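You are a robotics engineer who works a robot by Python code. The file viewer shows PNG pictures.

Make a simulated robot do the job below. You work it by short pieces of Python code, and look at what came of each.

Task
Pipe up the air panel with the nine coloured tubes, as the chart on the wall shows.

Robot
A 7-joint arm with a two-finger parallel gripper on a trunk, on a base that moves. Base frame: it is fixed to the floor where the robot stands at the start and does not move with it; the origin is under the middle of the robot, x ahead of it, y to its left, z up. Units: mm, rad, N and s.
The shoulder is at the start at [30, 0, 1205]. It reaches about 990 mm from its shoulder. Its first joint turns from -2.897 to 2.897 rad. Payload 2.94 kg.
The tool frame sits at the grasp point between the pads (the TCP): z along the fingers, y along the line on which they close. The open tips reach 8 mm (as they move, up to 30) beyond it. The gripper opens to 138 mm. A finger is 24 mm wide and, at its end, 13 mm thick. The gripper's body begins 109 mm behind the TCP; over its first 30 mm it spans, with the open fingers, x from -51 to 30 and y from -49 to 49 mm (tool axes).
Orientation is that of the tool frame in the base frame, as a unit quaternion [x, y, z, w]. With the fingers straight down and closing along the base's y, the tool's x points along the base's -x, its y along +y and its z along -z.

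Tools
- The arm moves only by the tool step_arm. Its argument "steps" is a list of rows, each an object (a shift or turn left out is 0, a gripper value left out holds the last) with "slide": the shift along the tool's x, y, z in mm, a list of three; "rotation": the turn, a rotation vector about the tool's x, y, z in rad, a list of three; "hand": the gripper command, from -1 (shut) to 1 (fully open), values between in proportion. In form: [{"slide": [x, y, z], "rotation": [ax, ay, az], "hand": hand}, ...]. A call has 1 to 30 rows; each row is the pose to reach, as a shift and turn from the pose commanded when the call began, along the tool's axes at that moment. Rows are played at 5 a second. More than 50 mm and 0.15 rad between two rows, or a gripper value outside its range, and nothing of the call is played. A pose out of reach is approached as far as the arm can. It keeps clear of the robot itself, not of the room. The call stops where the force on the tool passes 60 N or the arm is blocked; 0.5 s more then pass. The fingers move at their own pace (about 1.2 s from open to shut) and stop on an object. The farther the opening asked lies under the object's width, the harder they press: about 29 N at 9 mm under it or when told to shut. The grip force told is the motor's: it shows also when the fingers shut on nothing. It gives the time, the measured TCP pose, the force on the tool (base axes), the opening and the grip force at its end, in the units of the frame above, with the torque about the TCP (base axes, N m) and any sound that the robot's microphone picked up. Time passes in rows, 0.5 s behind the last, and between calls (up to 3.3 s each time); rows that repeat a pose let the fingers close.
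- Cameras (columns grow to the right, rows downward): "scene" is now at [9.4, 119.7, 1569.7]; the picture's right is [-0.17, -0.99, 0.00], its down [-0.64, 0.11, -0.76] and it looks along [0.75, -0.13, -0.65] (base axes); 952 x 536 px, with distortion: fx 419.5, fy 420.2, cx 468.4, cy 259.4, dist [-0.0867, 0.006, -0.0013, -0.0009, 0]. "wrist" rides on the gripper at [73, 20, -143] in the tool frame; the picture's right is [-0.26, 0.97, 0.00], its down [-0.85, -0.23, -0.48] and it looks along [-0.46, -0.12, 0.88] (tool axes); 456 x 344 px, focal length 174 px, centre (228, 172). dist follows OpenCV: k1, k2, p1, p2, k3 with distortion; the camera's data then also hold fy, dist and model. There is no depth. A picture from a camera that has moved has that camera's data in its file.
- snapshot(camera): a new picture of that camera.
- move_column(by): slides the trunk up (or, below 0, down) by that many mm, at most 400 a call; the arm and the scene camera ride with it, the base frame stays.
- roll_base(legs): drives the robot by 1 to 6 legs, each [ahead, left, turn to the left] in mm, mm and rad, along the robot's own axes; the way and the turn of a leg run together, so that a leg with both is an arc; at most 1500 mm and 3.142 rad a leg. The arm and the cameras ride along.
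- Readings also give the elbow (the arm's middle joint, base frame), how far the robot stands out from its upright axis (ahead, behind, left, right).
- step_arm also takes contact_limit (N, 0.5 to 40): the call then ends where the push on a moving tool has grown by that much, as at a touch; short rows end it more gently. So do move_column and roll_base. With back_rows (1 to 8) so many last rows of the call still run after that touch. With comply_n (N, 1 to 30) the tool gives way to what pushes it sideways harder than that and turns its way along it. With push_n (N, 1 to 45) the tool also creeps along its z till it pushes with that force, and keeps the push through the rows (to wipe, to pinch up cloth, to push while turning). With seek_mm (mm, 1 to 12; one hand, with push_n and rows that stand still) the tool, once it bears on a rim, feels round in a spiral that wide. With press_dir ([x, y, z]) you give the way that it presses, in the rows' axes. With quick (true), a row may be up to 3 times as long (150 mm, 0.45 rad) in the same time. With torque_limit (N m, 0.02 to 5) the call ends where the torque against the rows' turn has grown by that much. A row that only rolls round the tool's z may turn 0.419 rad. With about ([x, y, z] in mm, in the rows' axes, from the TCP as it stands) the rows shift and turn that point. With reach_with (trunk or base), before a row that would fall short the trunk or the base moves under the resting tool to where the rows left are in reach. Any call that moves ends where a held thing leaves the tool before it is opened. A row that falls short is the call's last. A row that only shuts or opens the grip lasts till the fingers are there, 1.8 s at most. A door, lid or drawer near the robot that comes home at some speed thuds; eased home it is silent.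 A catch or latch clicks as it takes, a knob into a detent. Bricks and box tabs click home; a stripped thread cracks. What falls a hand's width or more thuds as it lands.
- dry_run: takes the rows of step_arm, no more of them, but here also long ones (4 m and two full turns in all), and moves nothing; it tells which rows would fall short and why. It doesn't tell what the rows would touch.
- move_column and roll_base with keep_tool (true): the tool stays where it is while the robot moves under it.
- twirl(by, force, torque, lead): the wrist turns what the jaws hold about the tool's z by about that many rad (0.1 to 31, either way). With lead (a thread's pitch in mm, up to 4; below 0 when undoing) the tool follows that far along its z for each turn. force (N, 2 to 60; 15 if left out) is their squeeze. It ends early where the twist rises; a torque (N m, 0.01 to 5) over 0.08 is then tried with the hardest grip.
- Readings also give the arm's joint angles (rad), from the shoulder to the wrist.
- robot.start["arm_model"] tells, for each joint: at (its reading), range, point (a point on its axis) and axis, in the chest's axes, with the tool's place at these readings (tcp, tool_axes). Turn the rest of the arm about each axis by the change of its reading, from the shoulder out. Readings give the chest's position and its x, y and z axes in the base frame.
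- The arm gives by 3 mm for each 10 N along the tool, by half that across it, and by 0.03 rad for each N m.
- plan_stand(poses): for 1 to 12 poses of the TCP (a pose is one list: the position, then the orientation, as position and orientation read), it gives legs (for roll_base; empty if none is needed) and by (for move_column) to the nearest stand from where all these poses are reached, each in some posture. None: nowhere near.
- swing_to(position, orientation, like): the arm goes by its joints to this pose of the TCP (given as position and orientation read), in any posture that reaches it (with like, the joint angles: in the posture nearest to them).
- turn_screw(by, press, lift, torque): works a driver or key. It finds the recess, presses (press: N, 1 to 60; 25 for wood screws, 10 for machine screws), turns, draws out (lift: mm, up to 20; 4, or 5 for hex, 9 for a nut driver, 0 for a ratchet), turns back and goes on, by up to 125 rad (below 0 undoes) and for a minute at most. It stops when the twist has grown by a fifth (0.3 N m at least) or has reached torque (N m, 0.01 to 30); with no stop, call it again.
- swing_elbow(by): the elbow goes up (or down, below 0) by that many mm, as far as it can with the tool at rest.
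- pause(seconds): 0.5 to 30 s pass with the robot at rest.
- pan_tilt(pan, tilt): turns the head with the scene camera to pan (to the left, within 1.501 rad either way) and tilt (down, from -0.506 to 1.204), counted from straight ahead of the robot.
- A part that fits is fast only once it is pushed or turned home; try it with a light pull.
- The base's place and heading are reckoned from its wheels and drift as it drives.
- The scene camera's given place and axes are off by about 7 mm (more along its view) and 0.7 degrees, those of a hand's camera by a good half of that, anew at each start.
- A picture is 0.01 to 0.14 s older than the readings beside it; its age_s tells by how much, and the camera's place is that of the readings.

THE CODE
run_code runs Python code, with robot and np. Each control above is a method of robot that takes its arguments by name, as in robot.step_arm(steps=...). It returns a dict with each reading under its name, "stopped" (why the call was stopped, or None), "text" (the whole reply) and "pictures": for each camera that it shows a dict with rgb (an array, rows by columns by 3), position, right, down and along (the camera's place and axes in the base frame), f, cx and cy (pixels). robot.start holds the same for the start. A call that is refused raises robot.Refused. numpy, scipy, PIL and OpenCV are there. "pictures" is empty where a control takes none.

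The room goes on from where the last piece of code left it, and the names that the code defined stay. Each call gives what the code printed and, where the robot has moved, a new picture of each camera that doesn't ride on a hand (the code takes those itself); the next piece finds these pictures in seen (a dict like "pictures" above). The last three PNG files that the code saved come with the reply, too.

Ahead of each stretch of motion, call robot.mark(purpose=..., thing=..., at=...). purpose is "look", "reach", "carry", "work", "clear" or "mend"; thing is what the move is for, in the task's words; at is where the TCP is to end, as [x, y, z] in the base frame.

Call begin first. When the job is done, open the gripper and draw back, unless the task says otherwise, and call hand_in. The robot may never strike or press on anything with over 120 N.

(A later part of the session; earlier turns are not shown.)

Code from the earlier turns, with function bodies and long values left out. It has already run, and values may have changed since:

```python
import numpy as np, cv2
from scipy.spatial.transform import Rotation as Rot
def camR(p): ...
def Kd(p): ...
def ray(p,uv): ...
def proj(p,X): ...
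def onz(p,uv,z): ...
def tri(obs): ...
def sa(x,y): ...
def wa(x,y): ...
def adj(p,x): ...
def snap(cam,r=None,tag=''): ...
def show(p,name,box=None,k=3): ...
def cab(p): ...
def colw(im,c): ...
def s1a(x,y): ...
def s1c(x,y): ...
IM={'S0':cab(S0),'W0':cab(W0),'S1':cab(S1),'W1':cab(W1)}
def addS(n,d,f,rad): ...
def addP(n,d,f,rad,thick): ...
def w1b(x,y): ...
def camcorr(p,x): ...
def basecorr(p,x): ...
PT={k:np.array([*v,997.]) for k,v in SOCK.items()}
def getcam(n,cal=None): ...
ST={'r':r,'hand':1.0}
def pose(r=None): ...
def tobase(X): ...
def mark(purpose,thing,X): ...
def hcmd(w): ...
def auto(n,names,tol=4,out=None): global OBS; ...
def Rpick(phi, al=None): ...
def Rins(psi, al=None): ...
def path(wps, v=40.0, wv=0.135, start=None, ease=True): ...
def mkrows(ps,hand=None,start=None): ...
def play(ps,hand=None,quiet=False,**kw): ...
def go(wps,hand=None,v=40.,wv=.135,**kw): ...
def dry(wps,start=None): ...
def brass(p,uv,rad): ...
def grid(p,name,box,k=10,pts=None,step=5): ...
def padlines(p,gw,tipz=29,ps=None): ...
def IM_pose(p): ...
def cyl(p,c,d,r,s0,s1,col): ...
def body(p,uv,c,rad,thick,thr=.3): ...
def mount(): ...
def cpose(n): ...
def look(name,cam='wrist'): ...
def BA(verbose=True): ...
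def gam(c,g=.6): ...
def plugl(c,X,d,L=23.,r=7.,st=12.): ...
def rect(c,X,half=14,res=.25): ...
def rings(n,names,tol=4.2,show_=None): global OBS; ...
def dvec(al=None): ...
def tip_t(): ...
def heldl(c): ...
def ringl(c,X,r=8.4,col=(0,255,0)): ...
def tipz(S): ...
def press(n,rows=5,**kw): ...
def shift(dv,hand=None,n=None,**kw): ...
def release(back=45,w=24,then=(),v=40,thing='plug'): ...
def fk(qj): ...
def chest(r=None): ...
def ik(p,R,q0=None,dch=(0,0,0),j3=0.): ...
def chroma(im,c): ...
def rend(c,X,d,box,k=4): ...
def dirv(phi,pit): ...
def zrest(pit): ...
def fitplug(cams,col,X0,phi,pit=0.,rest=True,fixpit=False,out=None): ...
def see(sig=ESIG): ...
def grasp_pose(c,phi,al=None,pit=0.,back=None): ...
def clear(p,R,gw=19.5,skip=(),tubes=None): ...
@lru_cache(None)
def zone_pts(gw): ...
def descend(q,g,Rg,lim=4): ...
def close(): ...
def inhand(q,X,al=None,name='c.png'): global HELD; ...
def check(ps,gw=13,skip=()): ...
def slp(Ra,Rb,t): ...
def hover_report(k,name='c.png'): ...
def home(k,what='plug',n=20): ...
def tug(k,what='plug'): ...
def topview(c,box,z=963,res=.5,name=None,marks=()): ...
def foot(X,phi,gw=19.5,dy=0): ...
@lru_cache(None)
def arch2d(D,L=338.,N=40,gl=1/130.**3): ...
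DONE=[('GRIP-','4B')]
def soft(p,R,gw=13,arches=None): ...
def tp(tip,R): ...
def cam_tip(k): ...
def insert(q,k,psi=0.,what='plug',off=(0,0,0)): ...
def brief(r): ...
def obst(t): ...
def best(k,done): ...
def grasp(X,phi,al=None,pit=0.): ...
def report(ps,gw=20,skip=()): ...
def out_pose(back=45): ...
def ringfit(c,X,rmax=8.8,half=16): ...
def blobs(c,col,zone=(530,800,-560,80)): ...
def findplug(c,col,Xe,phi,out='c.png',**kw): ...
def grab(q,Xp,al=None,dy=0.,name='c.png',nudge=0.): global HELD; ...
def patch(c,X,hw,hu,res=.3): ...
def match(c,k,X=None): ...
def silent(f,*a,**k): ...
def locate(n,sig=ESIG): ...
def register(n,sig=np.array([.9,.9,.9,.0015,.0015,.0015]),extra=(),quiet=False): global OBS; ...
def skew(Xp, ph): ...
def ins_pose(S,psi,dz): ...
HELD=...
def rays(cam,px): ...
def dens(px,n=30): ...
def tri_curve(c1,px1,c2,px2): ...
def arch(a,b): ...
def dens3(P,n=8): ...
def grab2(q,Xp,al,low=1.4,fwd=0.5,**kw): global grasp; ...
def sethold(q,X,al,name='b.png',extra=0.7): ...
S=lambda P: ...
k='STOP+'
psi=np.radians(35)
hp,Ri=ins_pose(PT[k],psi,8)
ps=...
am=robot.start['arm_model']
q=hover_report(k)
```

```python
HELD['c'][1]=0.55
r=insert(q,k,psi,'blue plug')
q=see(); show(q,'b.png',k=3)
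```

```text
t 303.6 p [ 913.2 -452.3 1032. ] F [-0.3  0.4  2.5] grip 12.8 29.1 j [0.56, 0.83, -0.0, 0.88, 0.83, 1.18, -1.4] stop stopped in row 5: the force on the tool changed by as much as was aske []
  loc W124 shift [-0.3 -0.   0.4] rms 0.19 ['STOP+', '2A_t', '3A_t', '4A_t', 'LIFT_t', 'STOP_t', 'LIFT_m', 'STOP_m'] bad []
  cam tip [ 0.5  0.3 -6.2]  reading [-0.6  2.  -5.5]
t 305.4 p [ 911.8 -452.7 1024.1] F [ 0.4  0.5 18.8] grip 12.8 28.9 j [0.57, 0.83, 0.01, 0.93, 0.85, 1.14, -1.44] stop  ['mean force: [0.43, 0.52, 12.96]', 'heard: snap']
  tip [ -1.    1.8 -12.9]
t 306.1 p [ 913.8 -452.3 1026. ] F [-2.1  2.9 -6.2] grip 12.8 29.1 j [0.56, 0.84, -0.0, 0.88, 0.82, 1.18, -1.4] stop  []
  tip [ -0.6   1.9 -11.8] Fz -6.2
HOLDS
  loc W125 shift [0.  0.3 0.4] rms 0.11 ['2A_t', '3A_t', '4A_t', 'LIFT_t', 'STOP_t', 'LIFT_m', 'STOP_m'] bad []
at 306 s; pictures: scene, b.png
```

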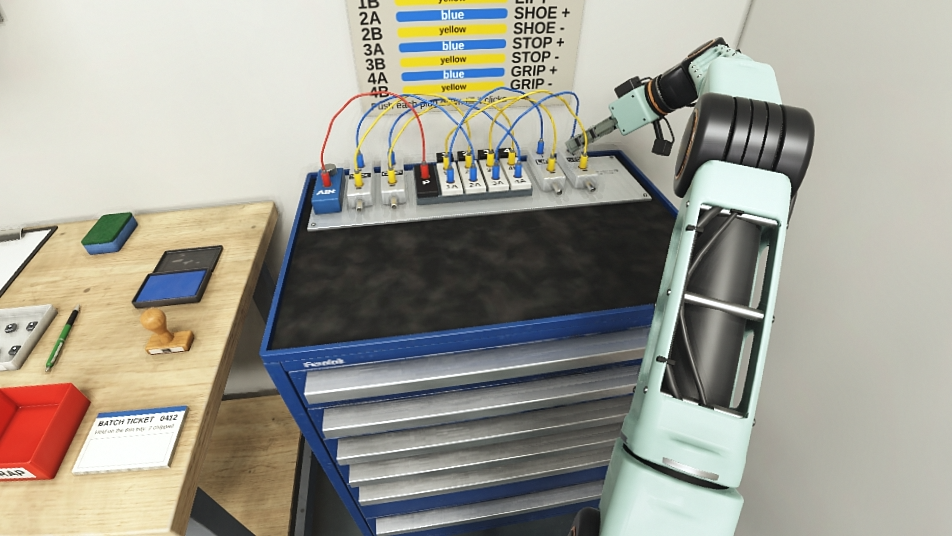

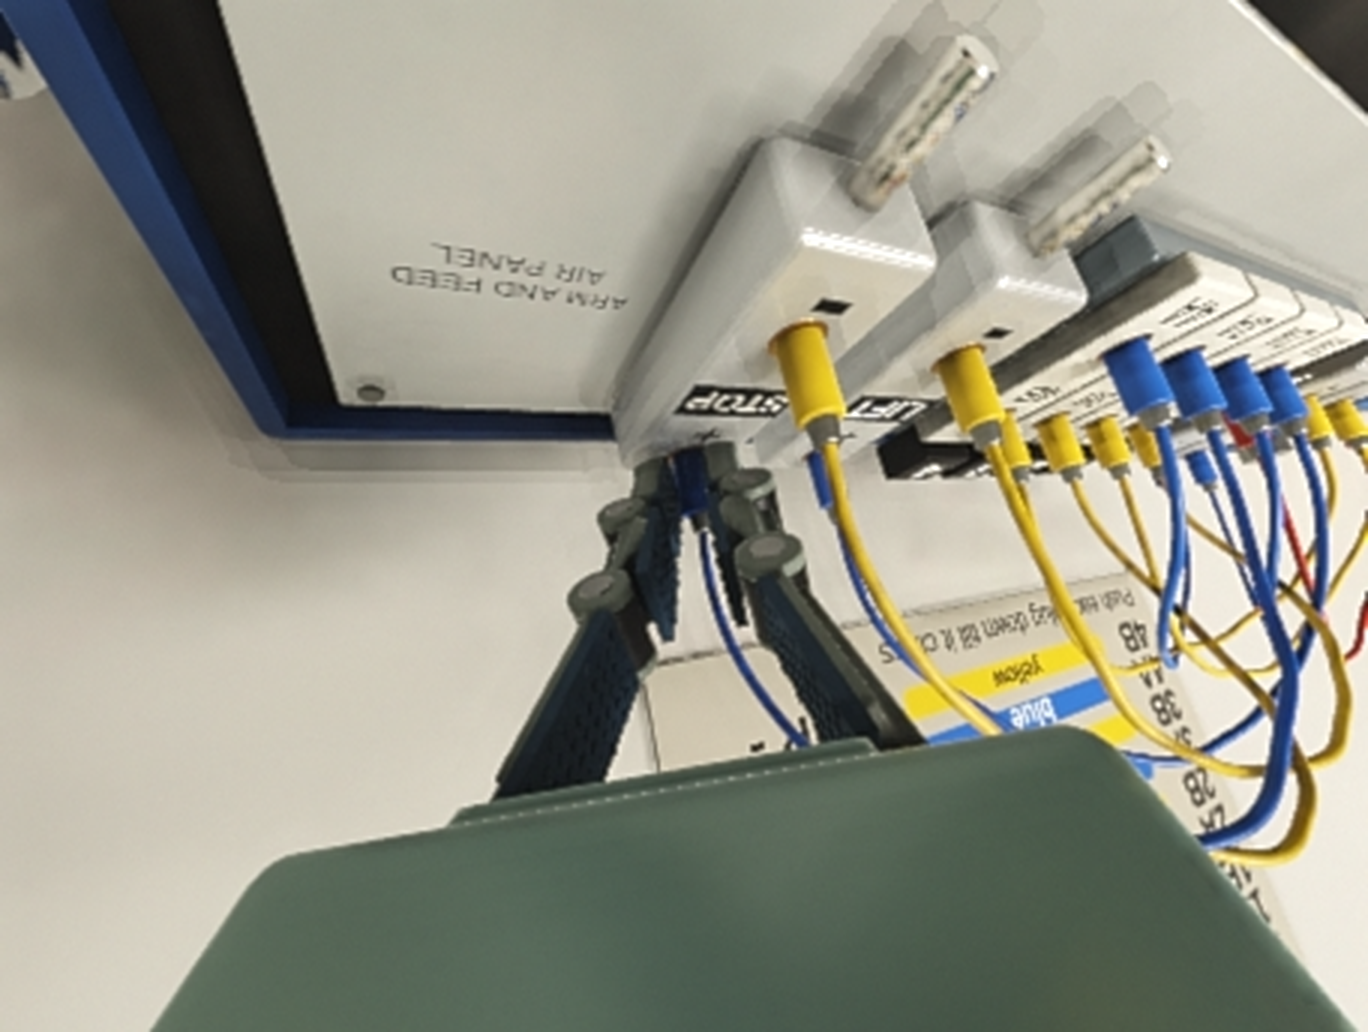

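```python
DONE.append(('3A','STOP+'))
out,R=out_pose(55)
Rf=Rot.from_rotvec([0,0,np.radians(-8)]).as_matrix()@R
end=np.array([700,-495,1140.])
ps=path([(out,R),(np.array([810,-505,1105.]),slp(R,Rf,.3)),(end,Rf)],v=40)
report(ps,gw=21)
dr=robot.dry_run(steps=mkrows(ps))['text']; print(dr)
if 'every row' in dr:
    release(thing='blue plug in STOP +',w=21)
    mark('clear','air panel',end)
    rows=mkrows(ps)
    n=len(rows)
    for i,rw in enumerate(rows):
        wmm=21 if i<4 else min(110,21+(i-3)*(89/(n-4)))
        rw['hand']=float(wmm/69-1)
    print([round(rw['hand'],2) for rw in rows])
    r=robot.step_arm(steps=rows); ST['r']=r; brief(r)
    q=see(); show(q,'b.png',k=3)
    c=look('S126','scene'); show(c,'a.png',box=(295,60,655,240),k=5)
```

```text
clear {'tip': (12.7, 'STOP+'), 'finger': (13.6, 'STOP-'), 'body': (88.6, 'wall'), 'cam': (97.6, 'top'), 'wrist': (124.4, 'wall')}
  soft [7, 13, 31, 66, 103, 133, 148]
every row is in reach
[-0.7, -0.7, -0.7, -0.7, -0.27, 0.16, 0.59]
t 309.4 p [ 697.6 -494.2 1142.6] F [ 0.6 -0.5 -0.4] grip 109.9 0.1 j [0.82, 0.25, -0.04, 1.5, 0.86, 1.26, -1.54] stop  []
  loc W126 shift [0. 0. 0.] rms None [] bad []
at 309 s; pictures: scene, b.png, a.png
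```

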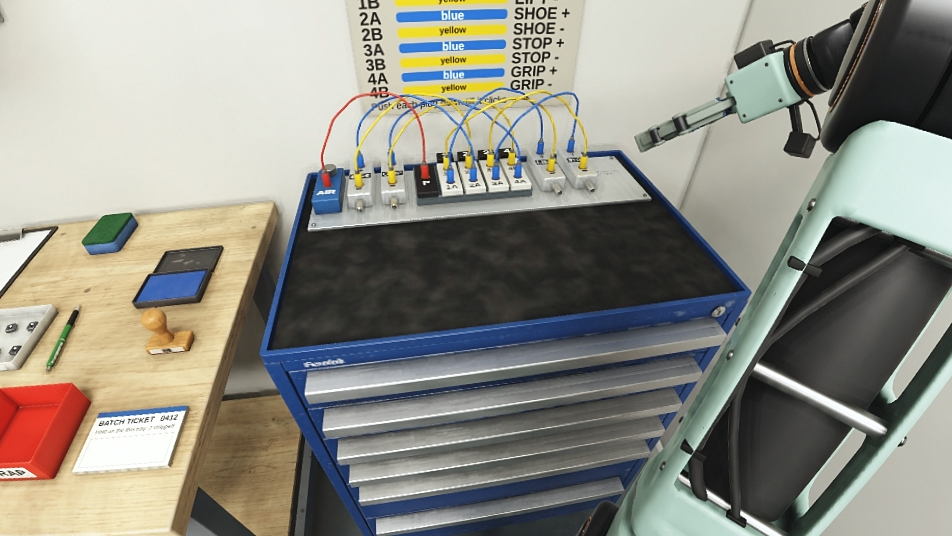

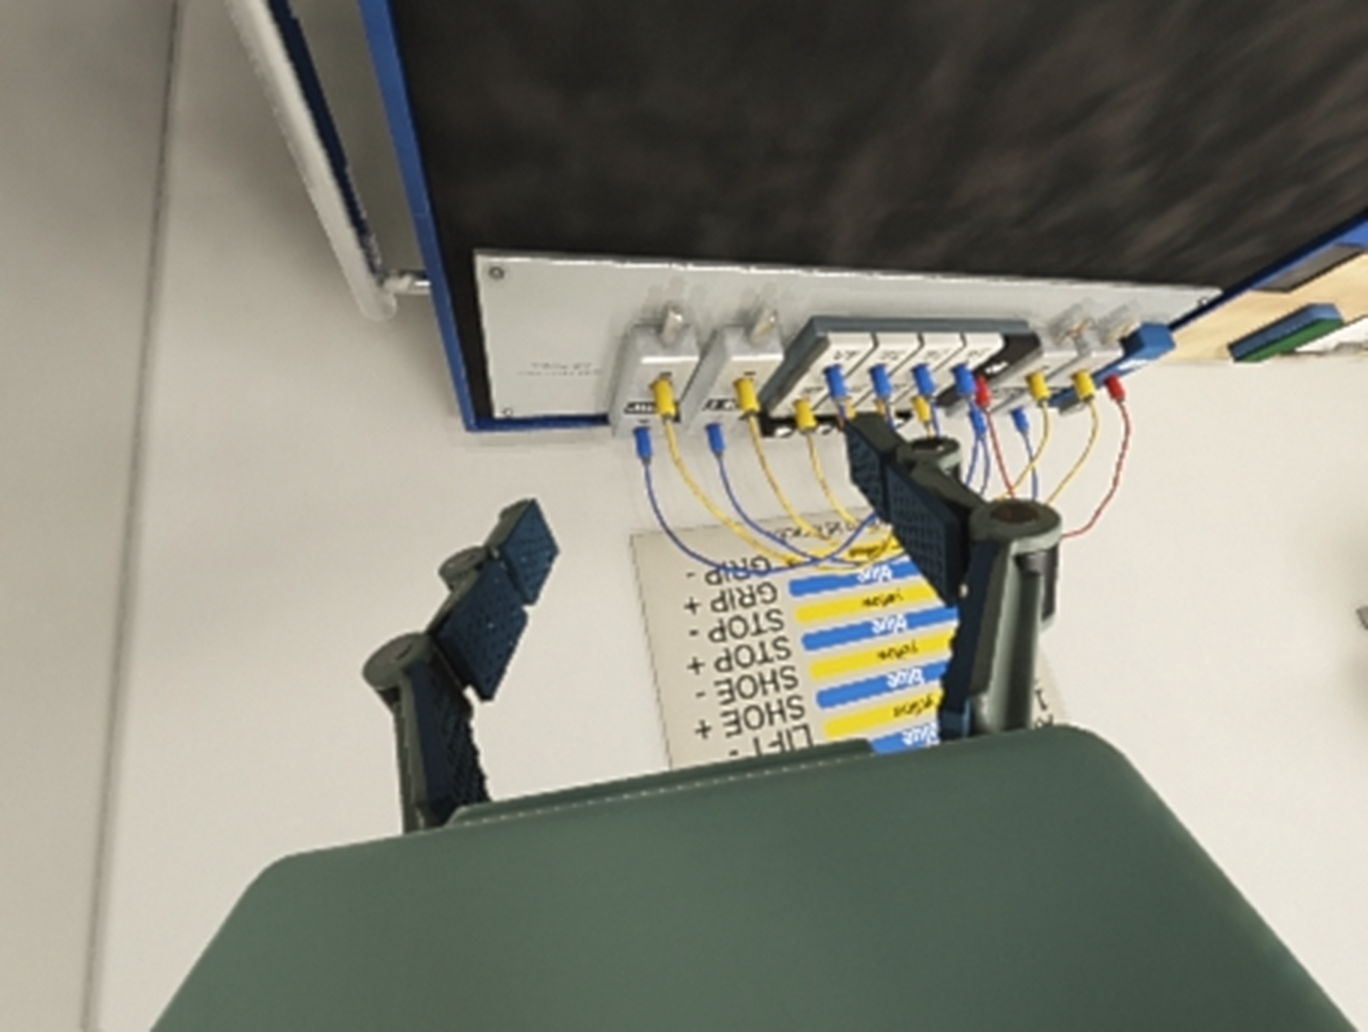

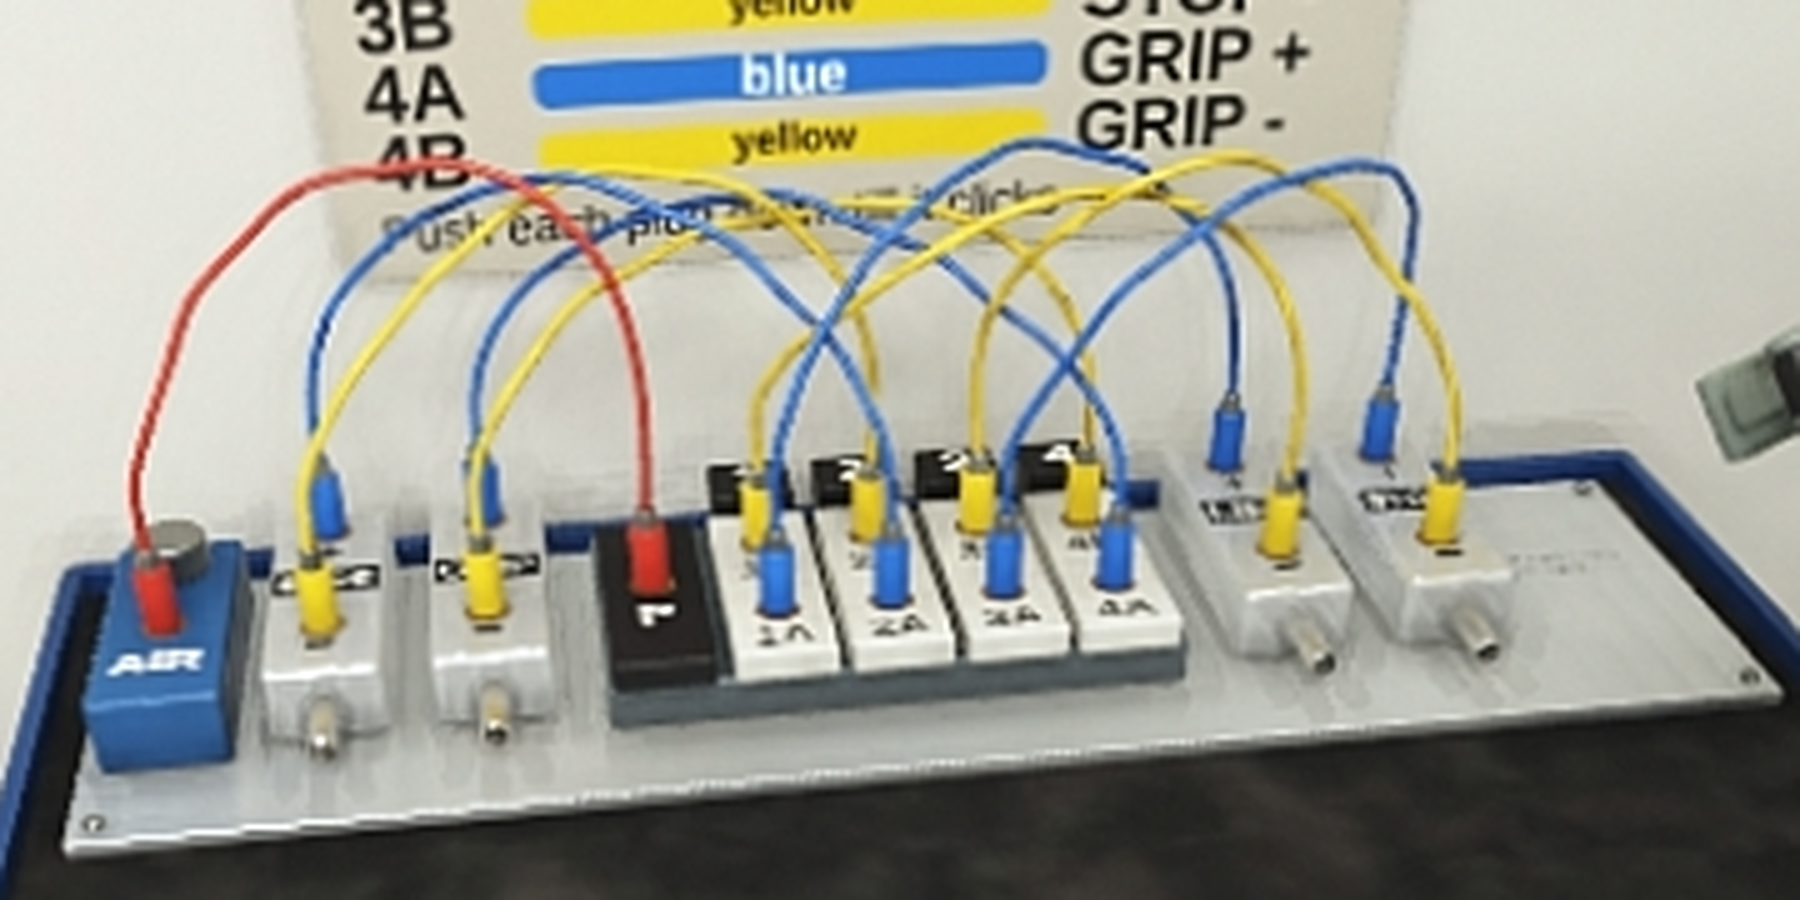

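```python
cs=[look('S%d'%i,'scene') for i in (127,128,129,130)]
av=dict(c); av['rgb']=np.mean([x['rgb'].astype(float) for x in cs+[c]],axis=0).astype(np.uint8)
socks=sorted({s for d_ in DONE for s in d_}); print(len(socks),socks)
L=[]
for s in socks:
    L+=list(plugl(av,np.array(PT[s])+[0,0,11.8],np.array([0,0,-1.])))[:1]
grid(av,'a.png',(312,138,478,198),11,L)
grid(av,'b.png',(436,128,602,188),11,L)
names=[n for n in IM if n[0]=='S']; print(names[:12])
show(IM[names[0]],'c.png',k=2)
```

```text
18 ['1A', '1B', '2A', '2B', '3A', '3B', '4A', '4B', 'AIR', 'GRIP+', 'GRIP-', 'LIFT+', 'LIFT-', 'P', 'SHOE+', 'SHOE-', 'STOP+', 'STOP-']
['S0', 'S1', 'S2', 'S4', 'S8', 'S9', 'S14', 'Sx', 'S28', 'S32', 'S52', 'S63']
at 309 s; pictures: a.png, b.png, c.png
```

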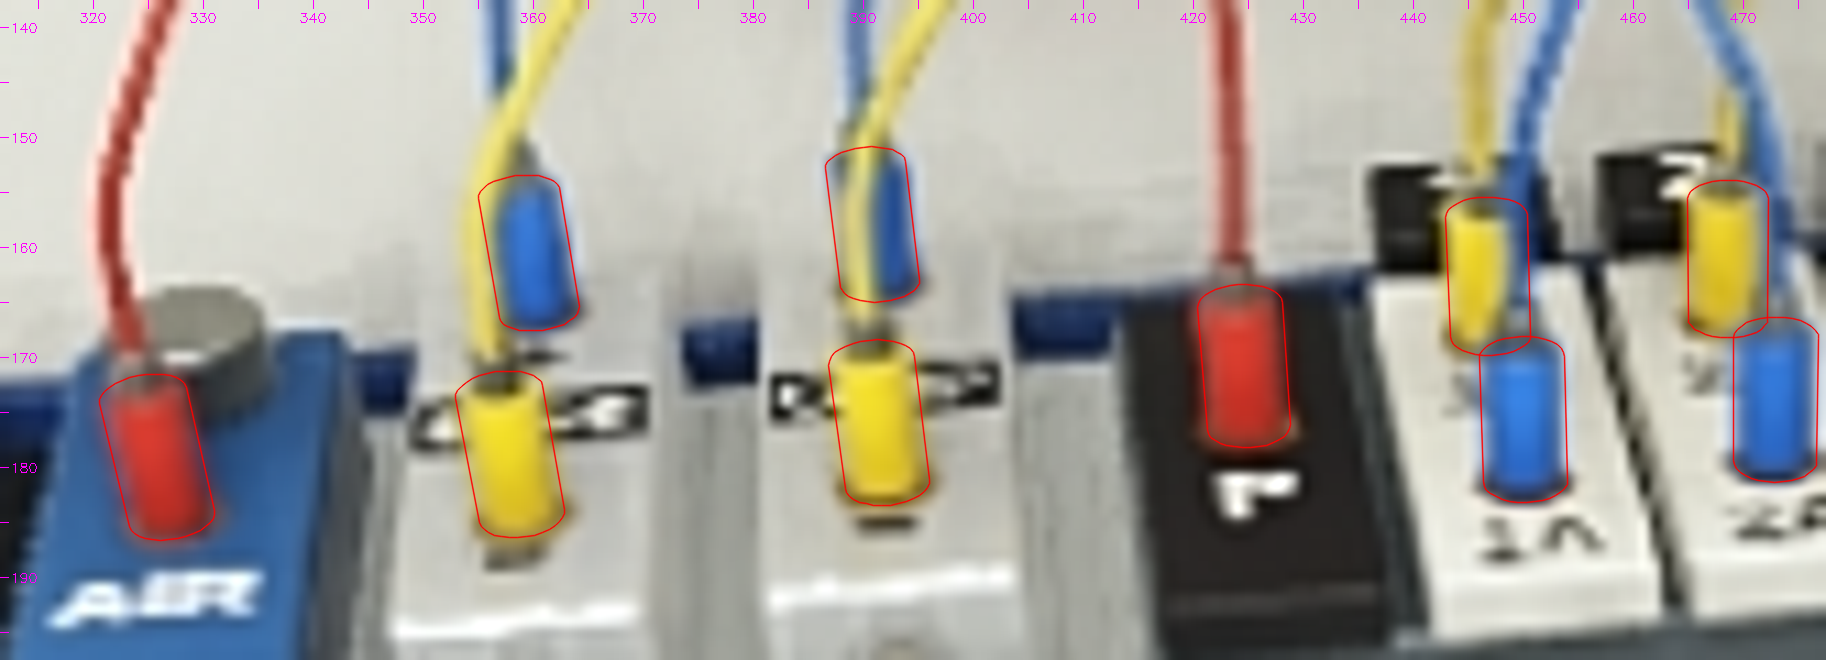

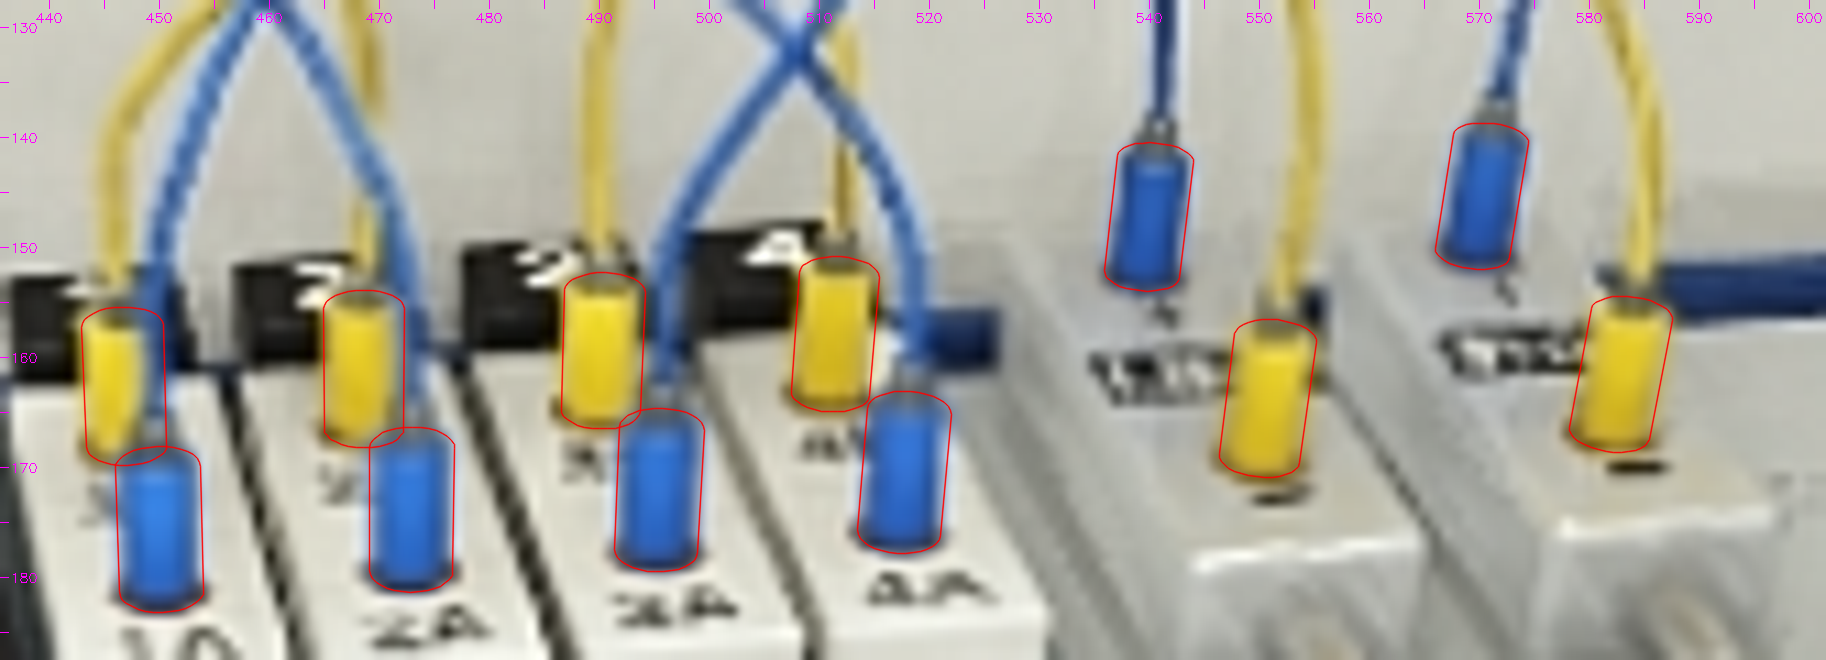

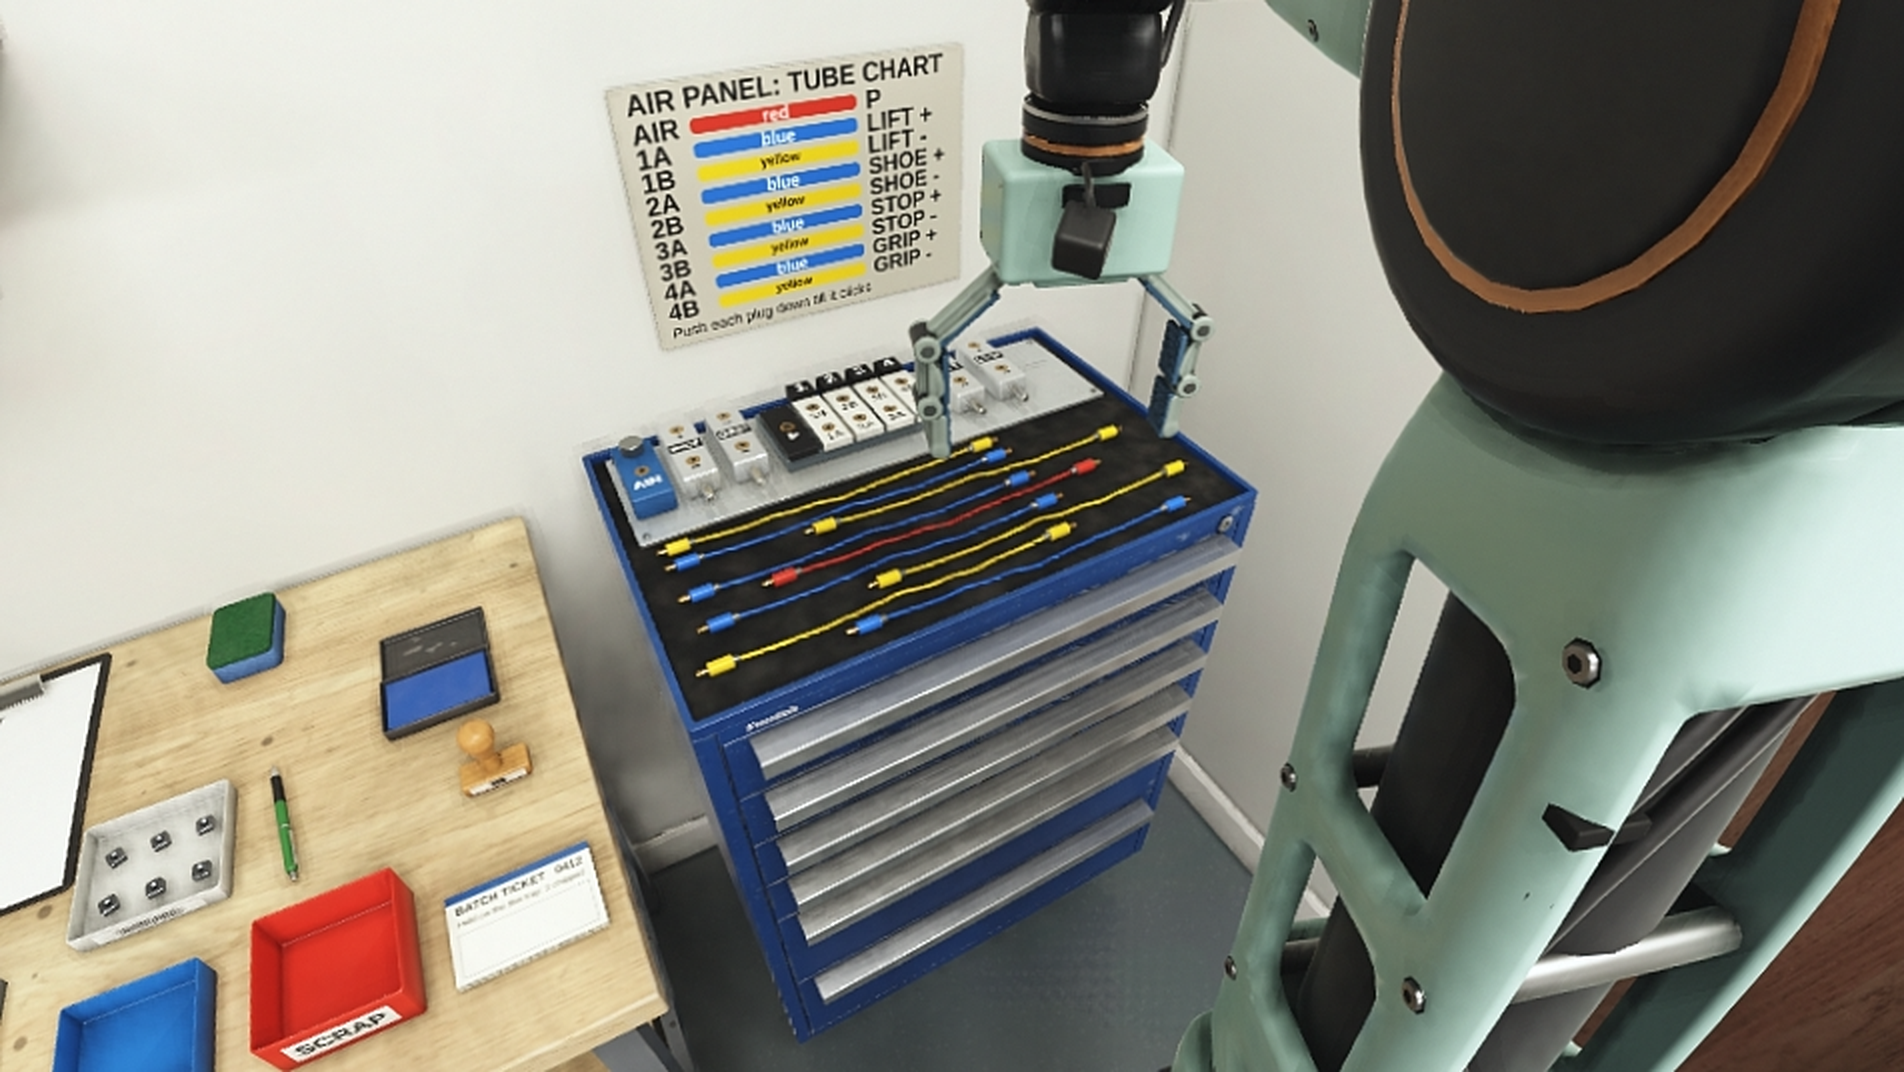

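Request:
hand_in()

```text
Handed in.
```

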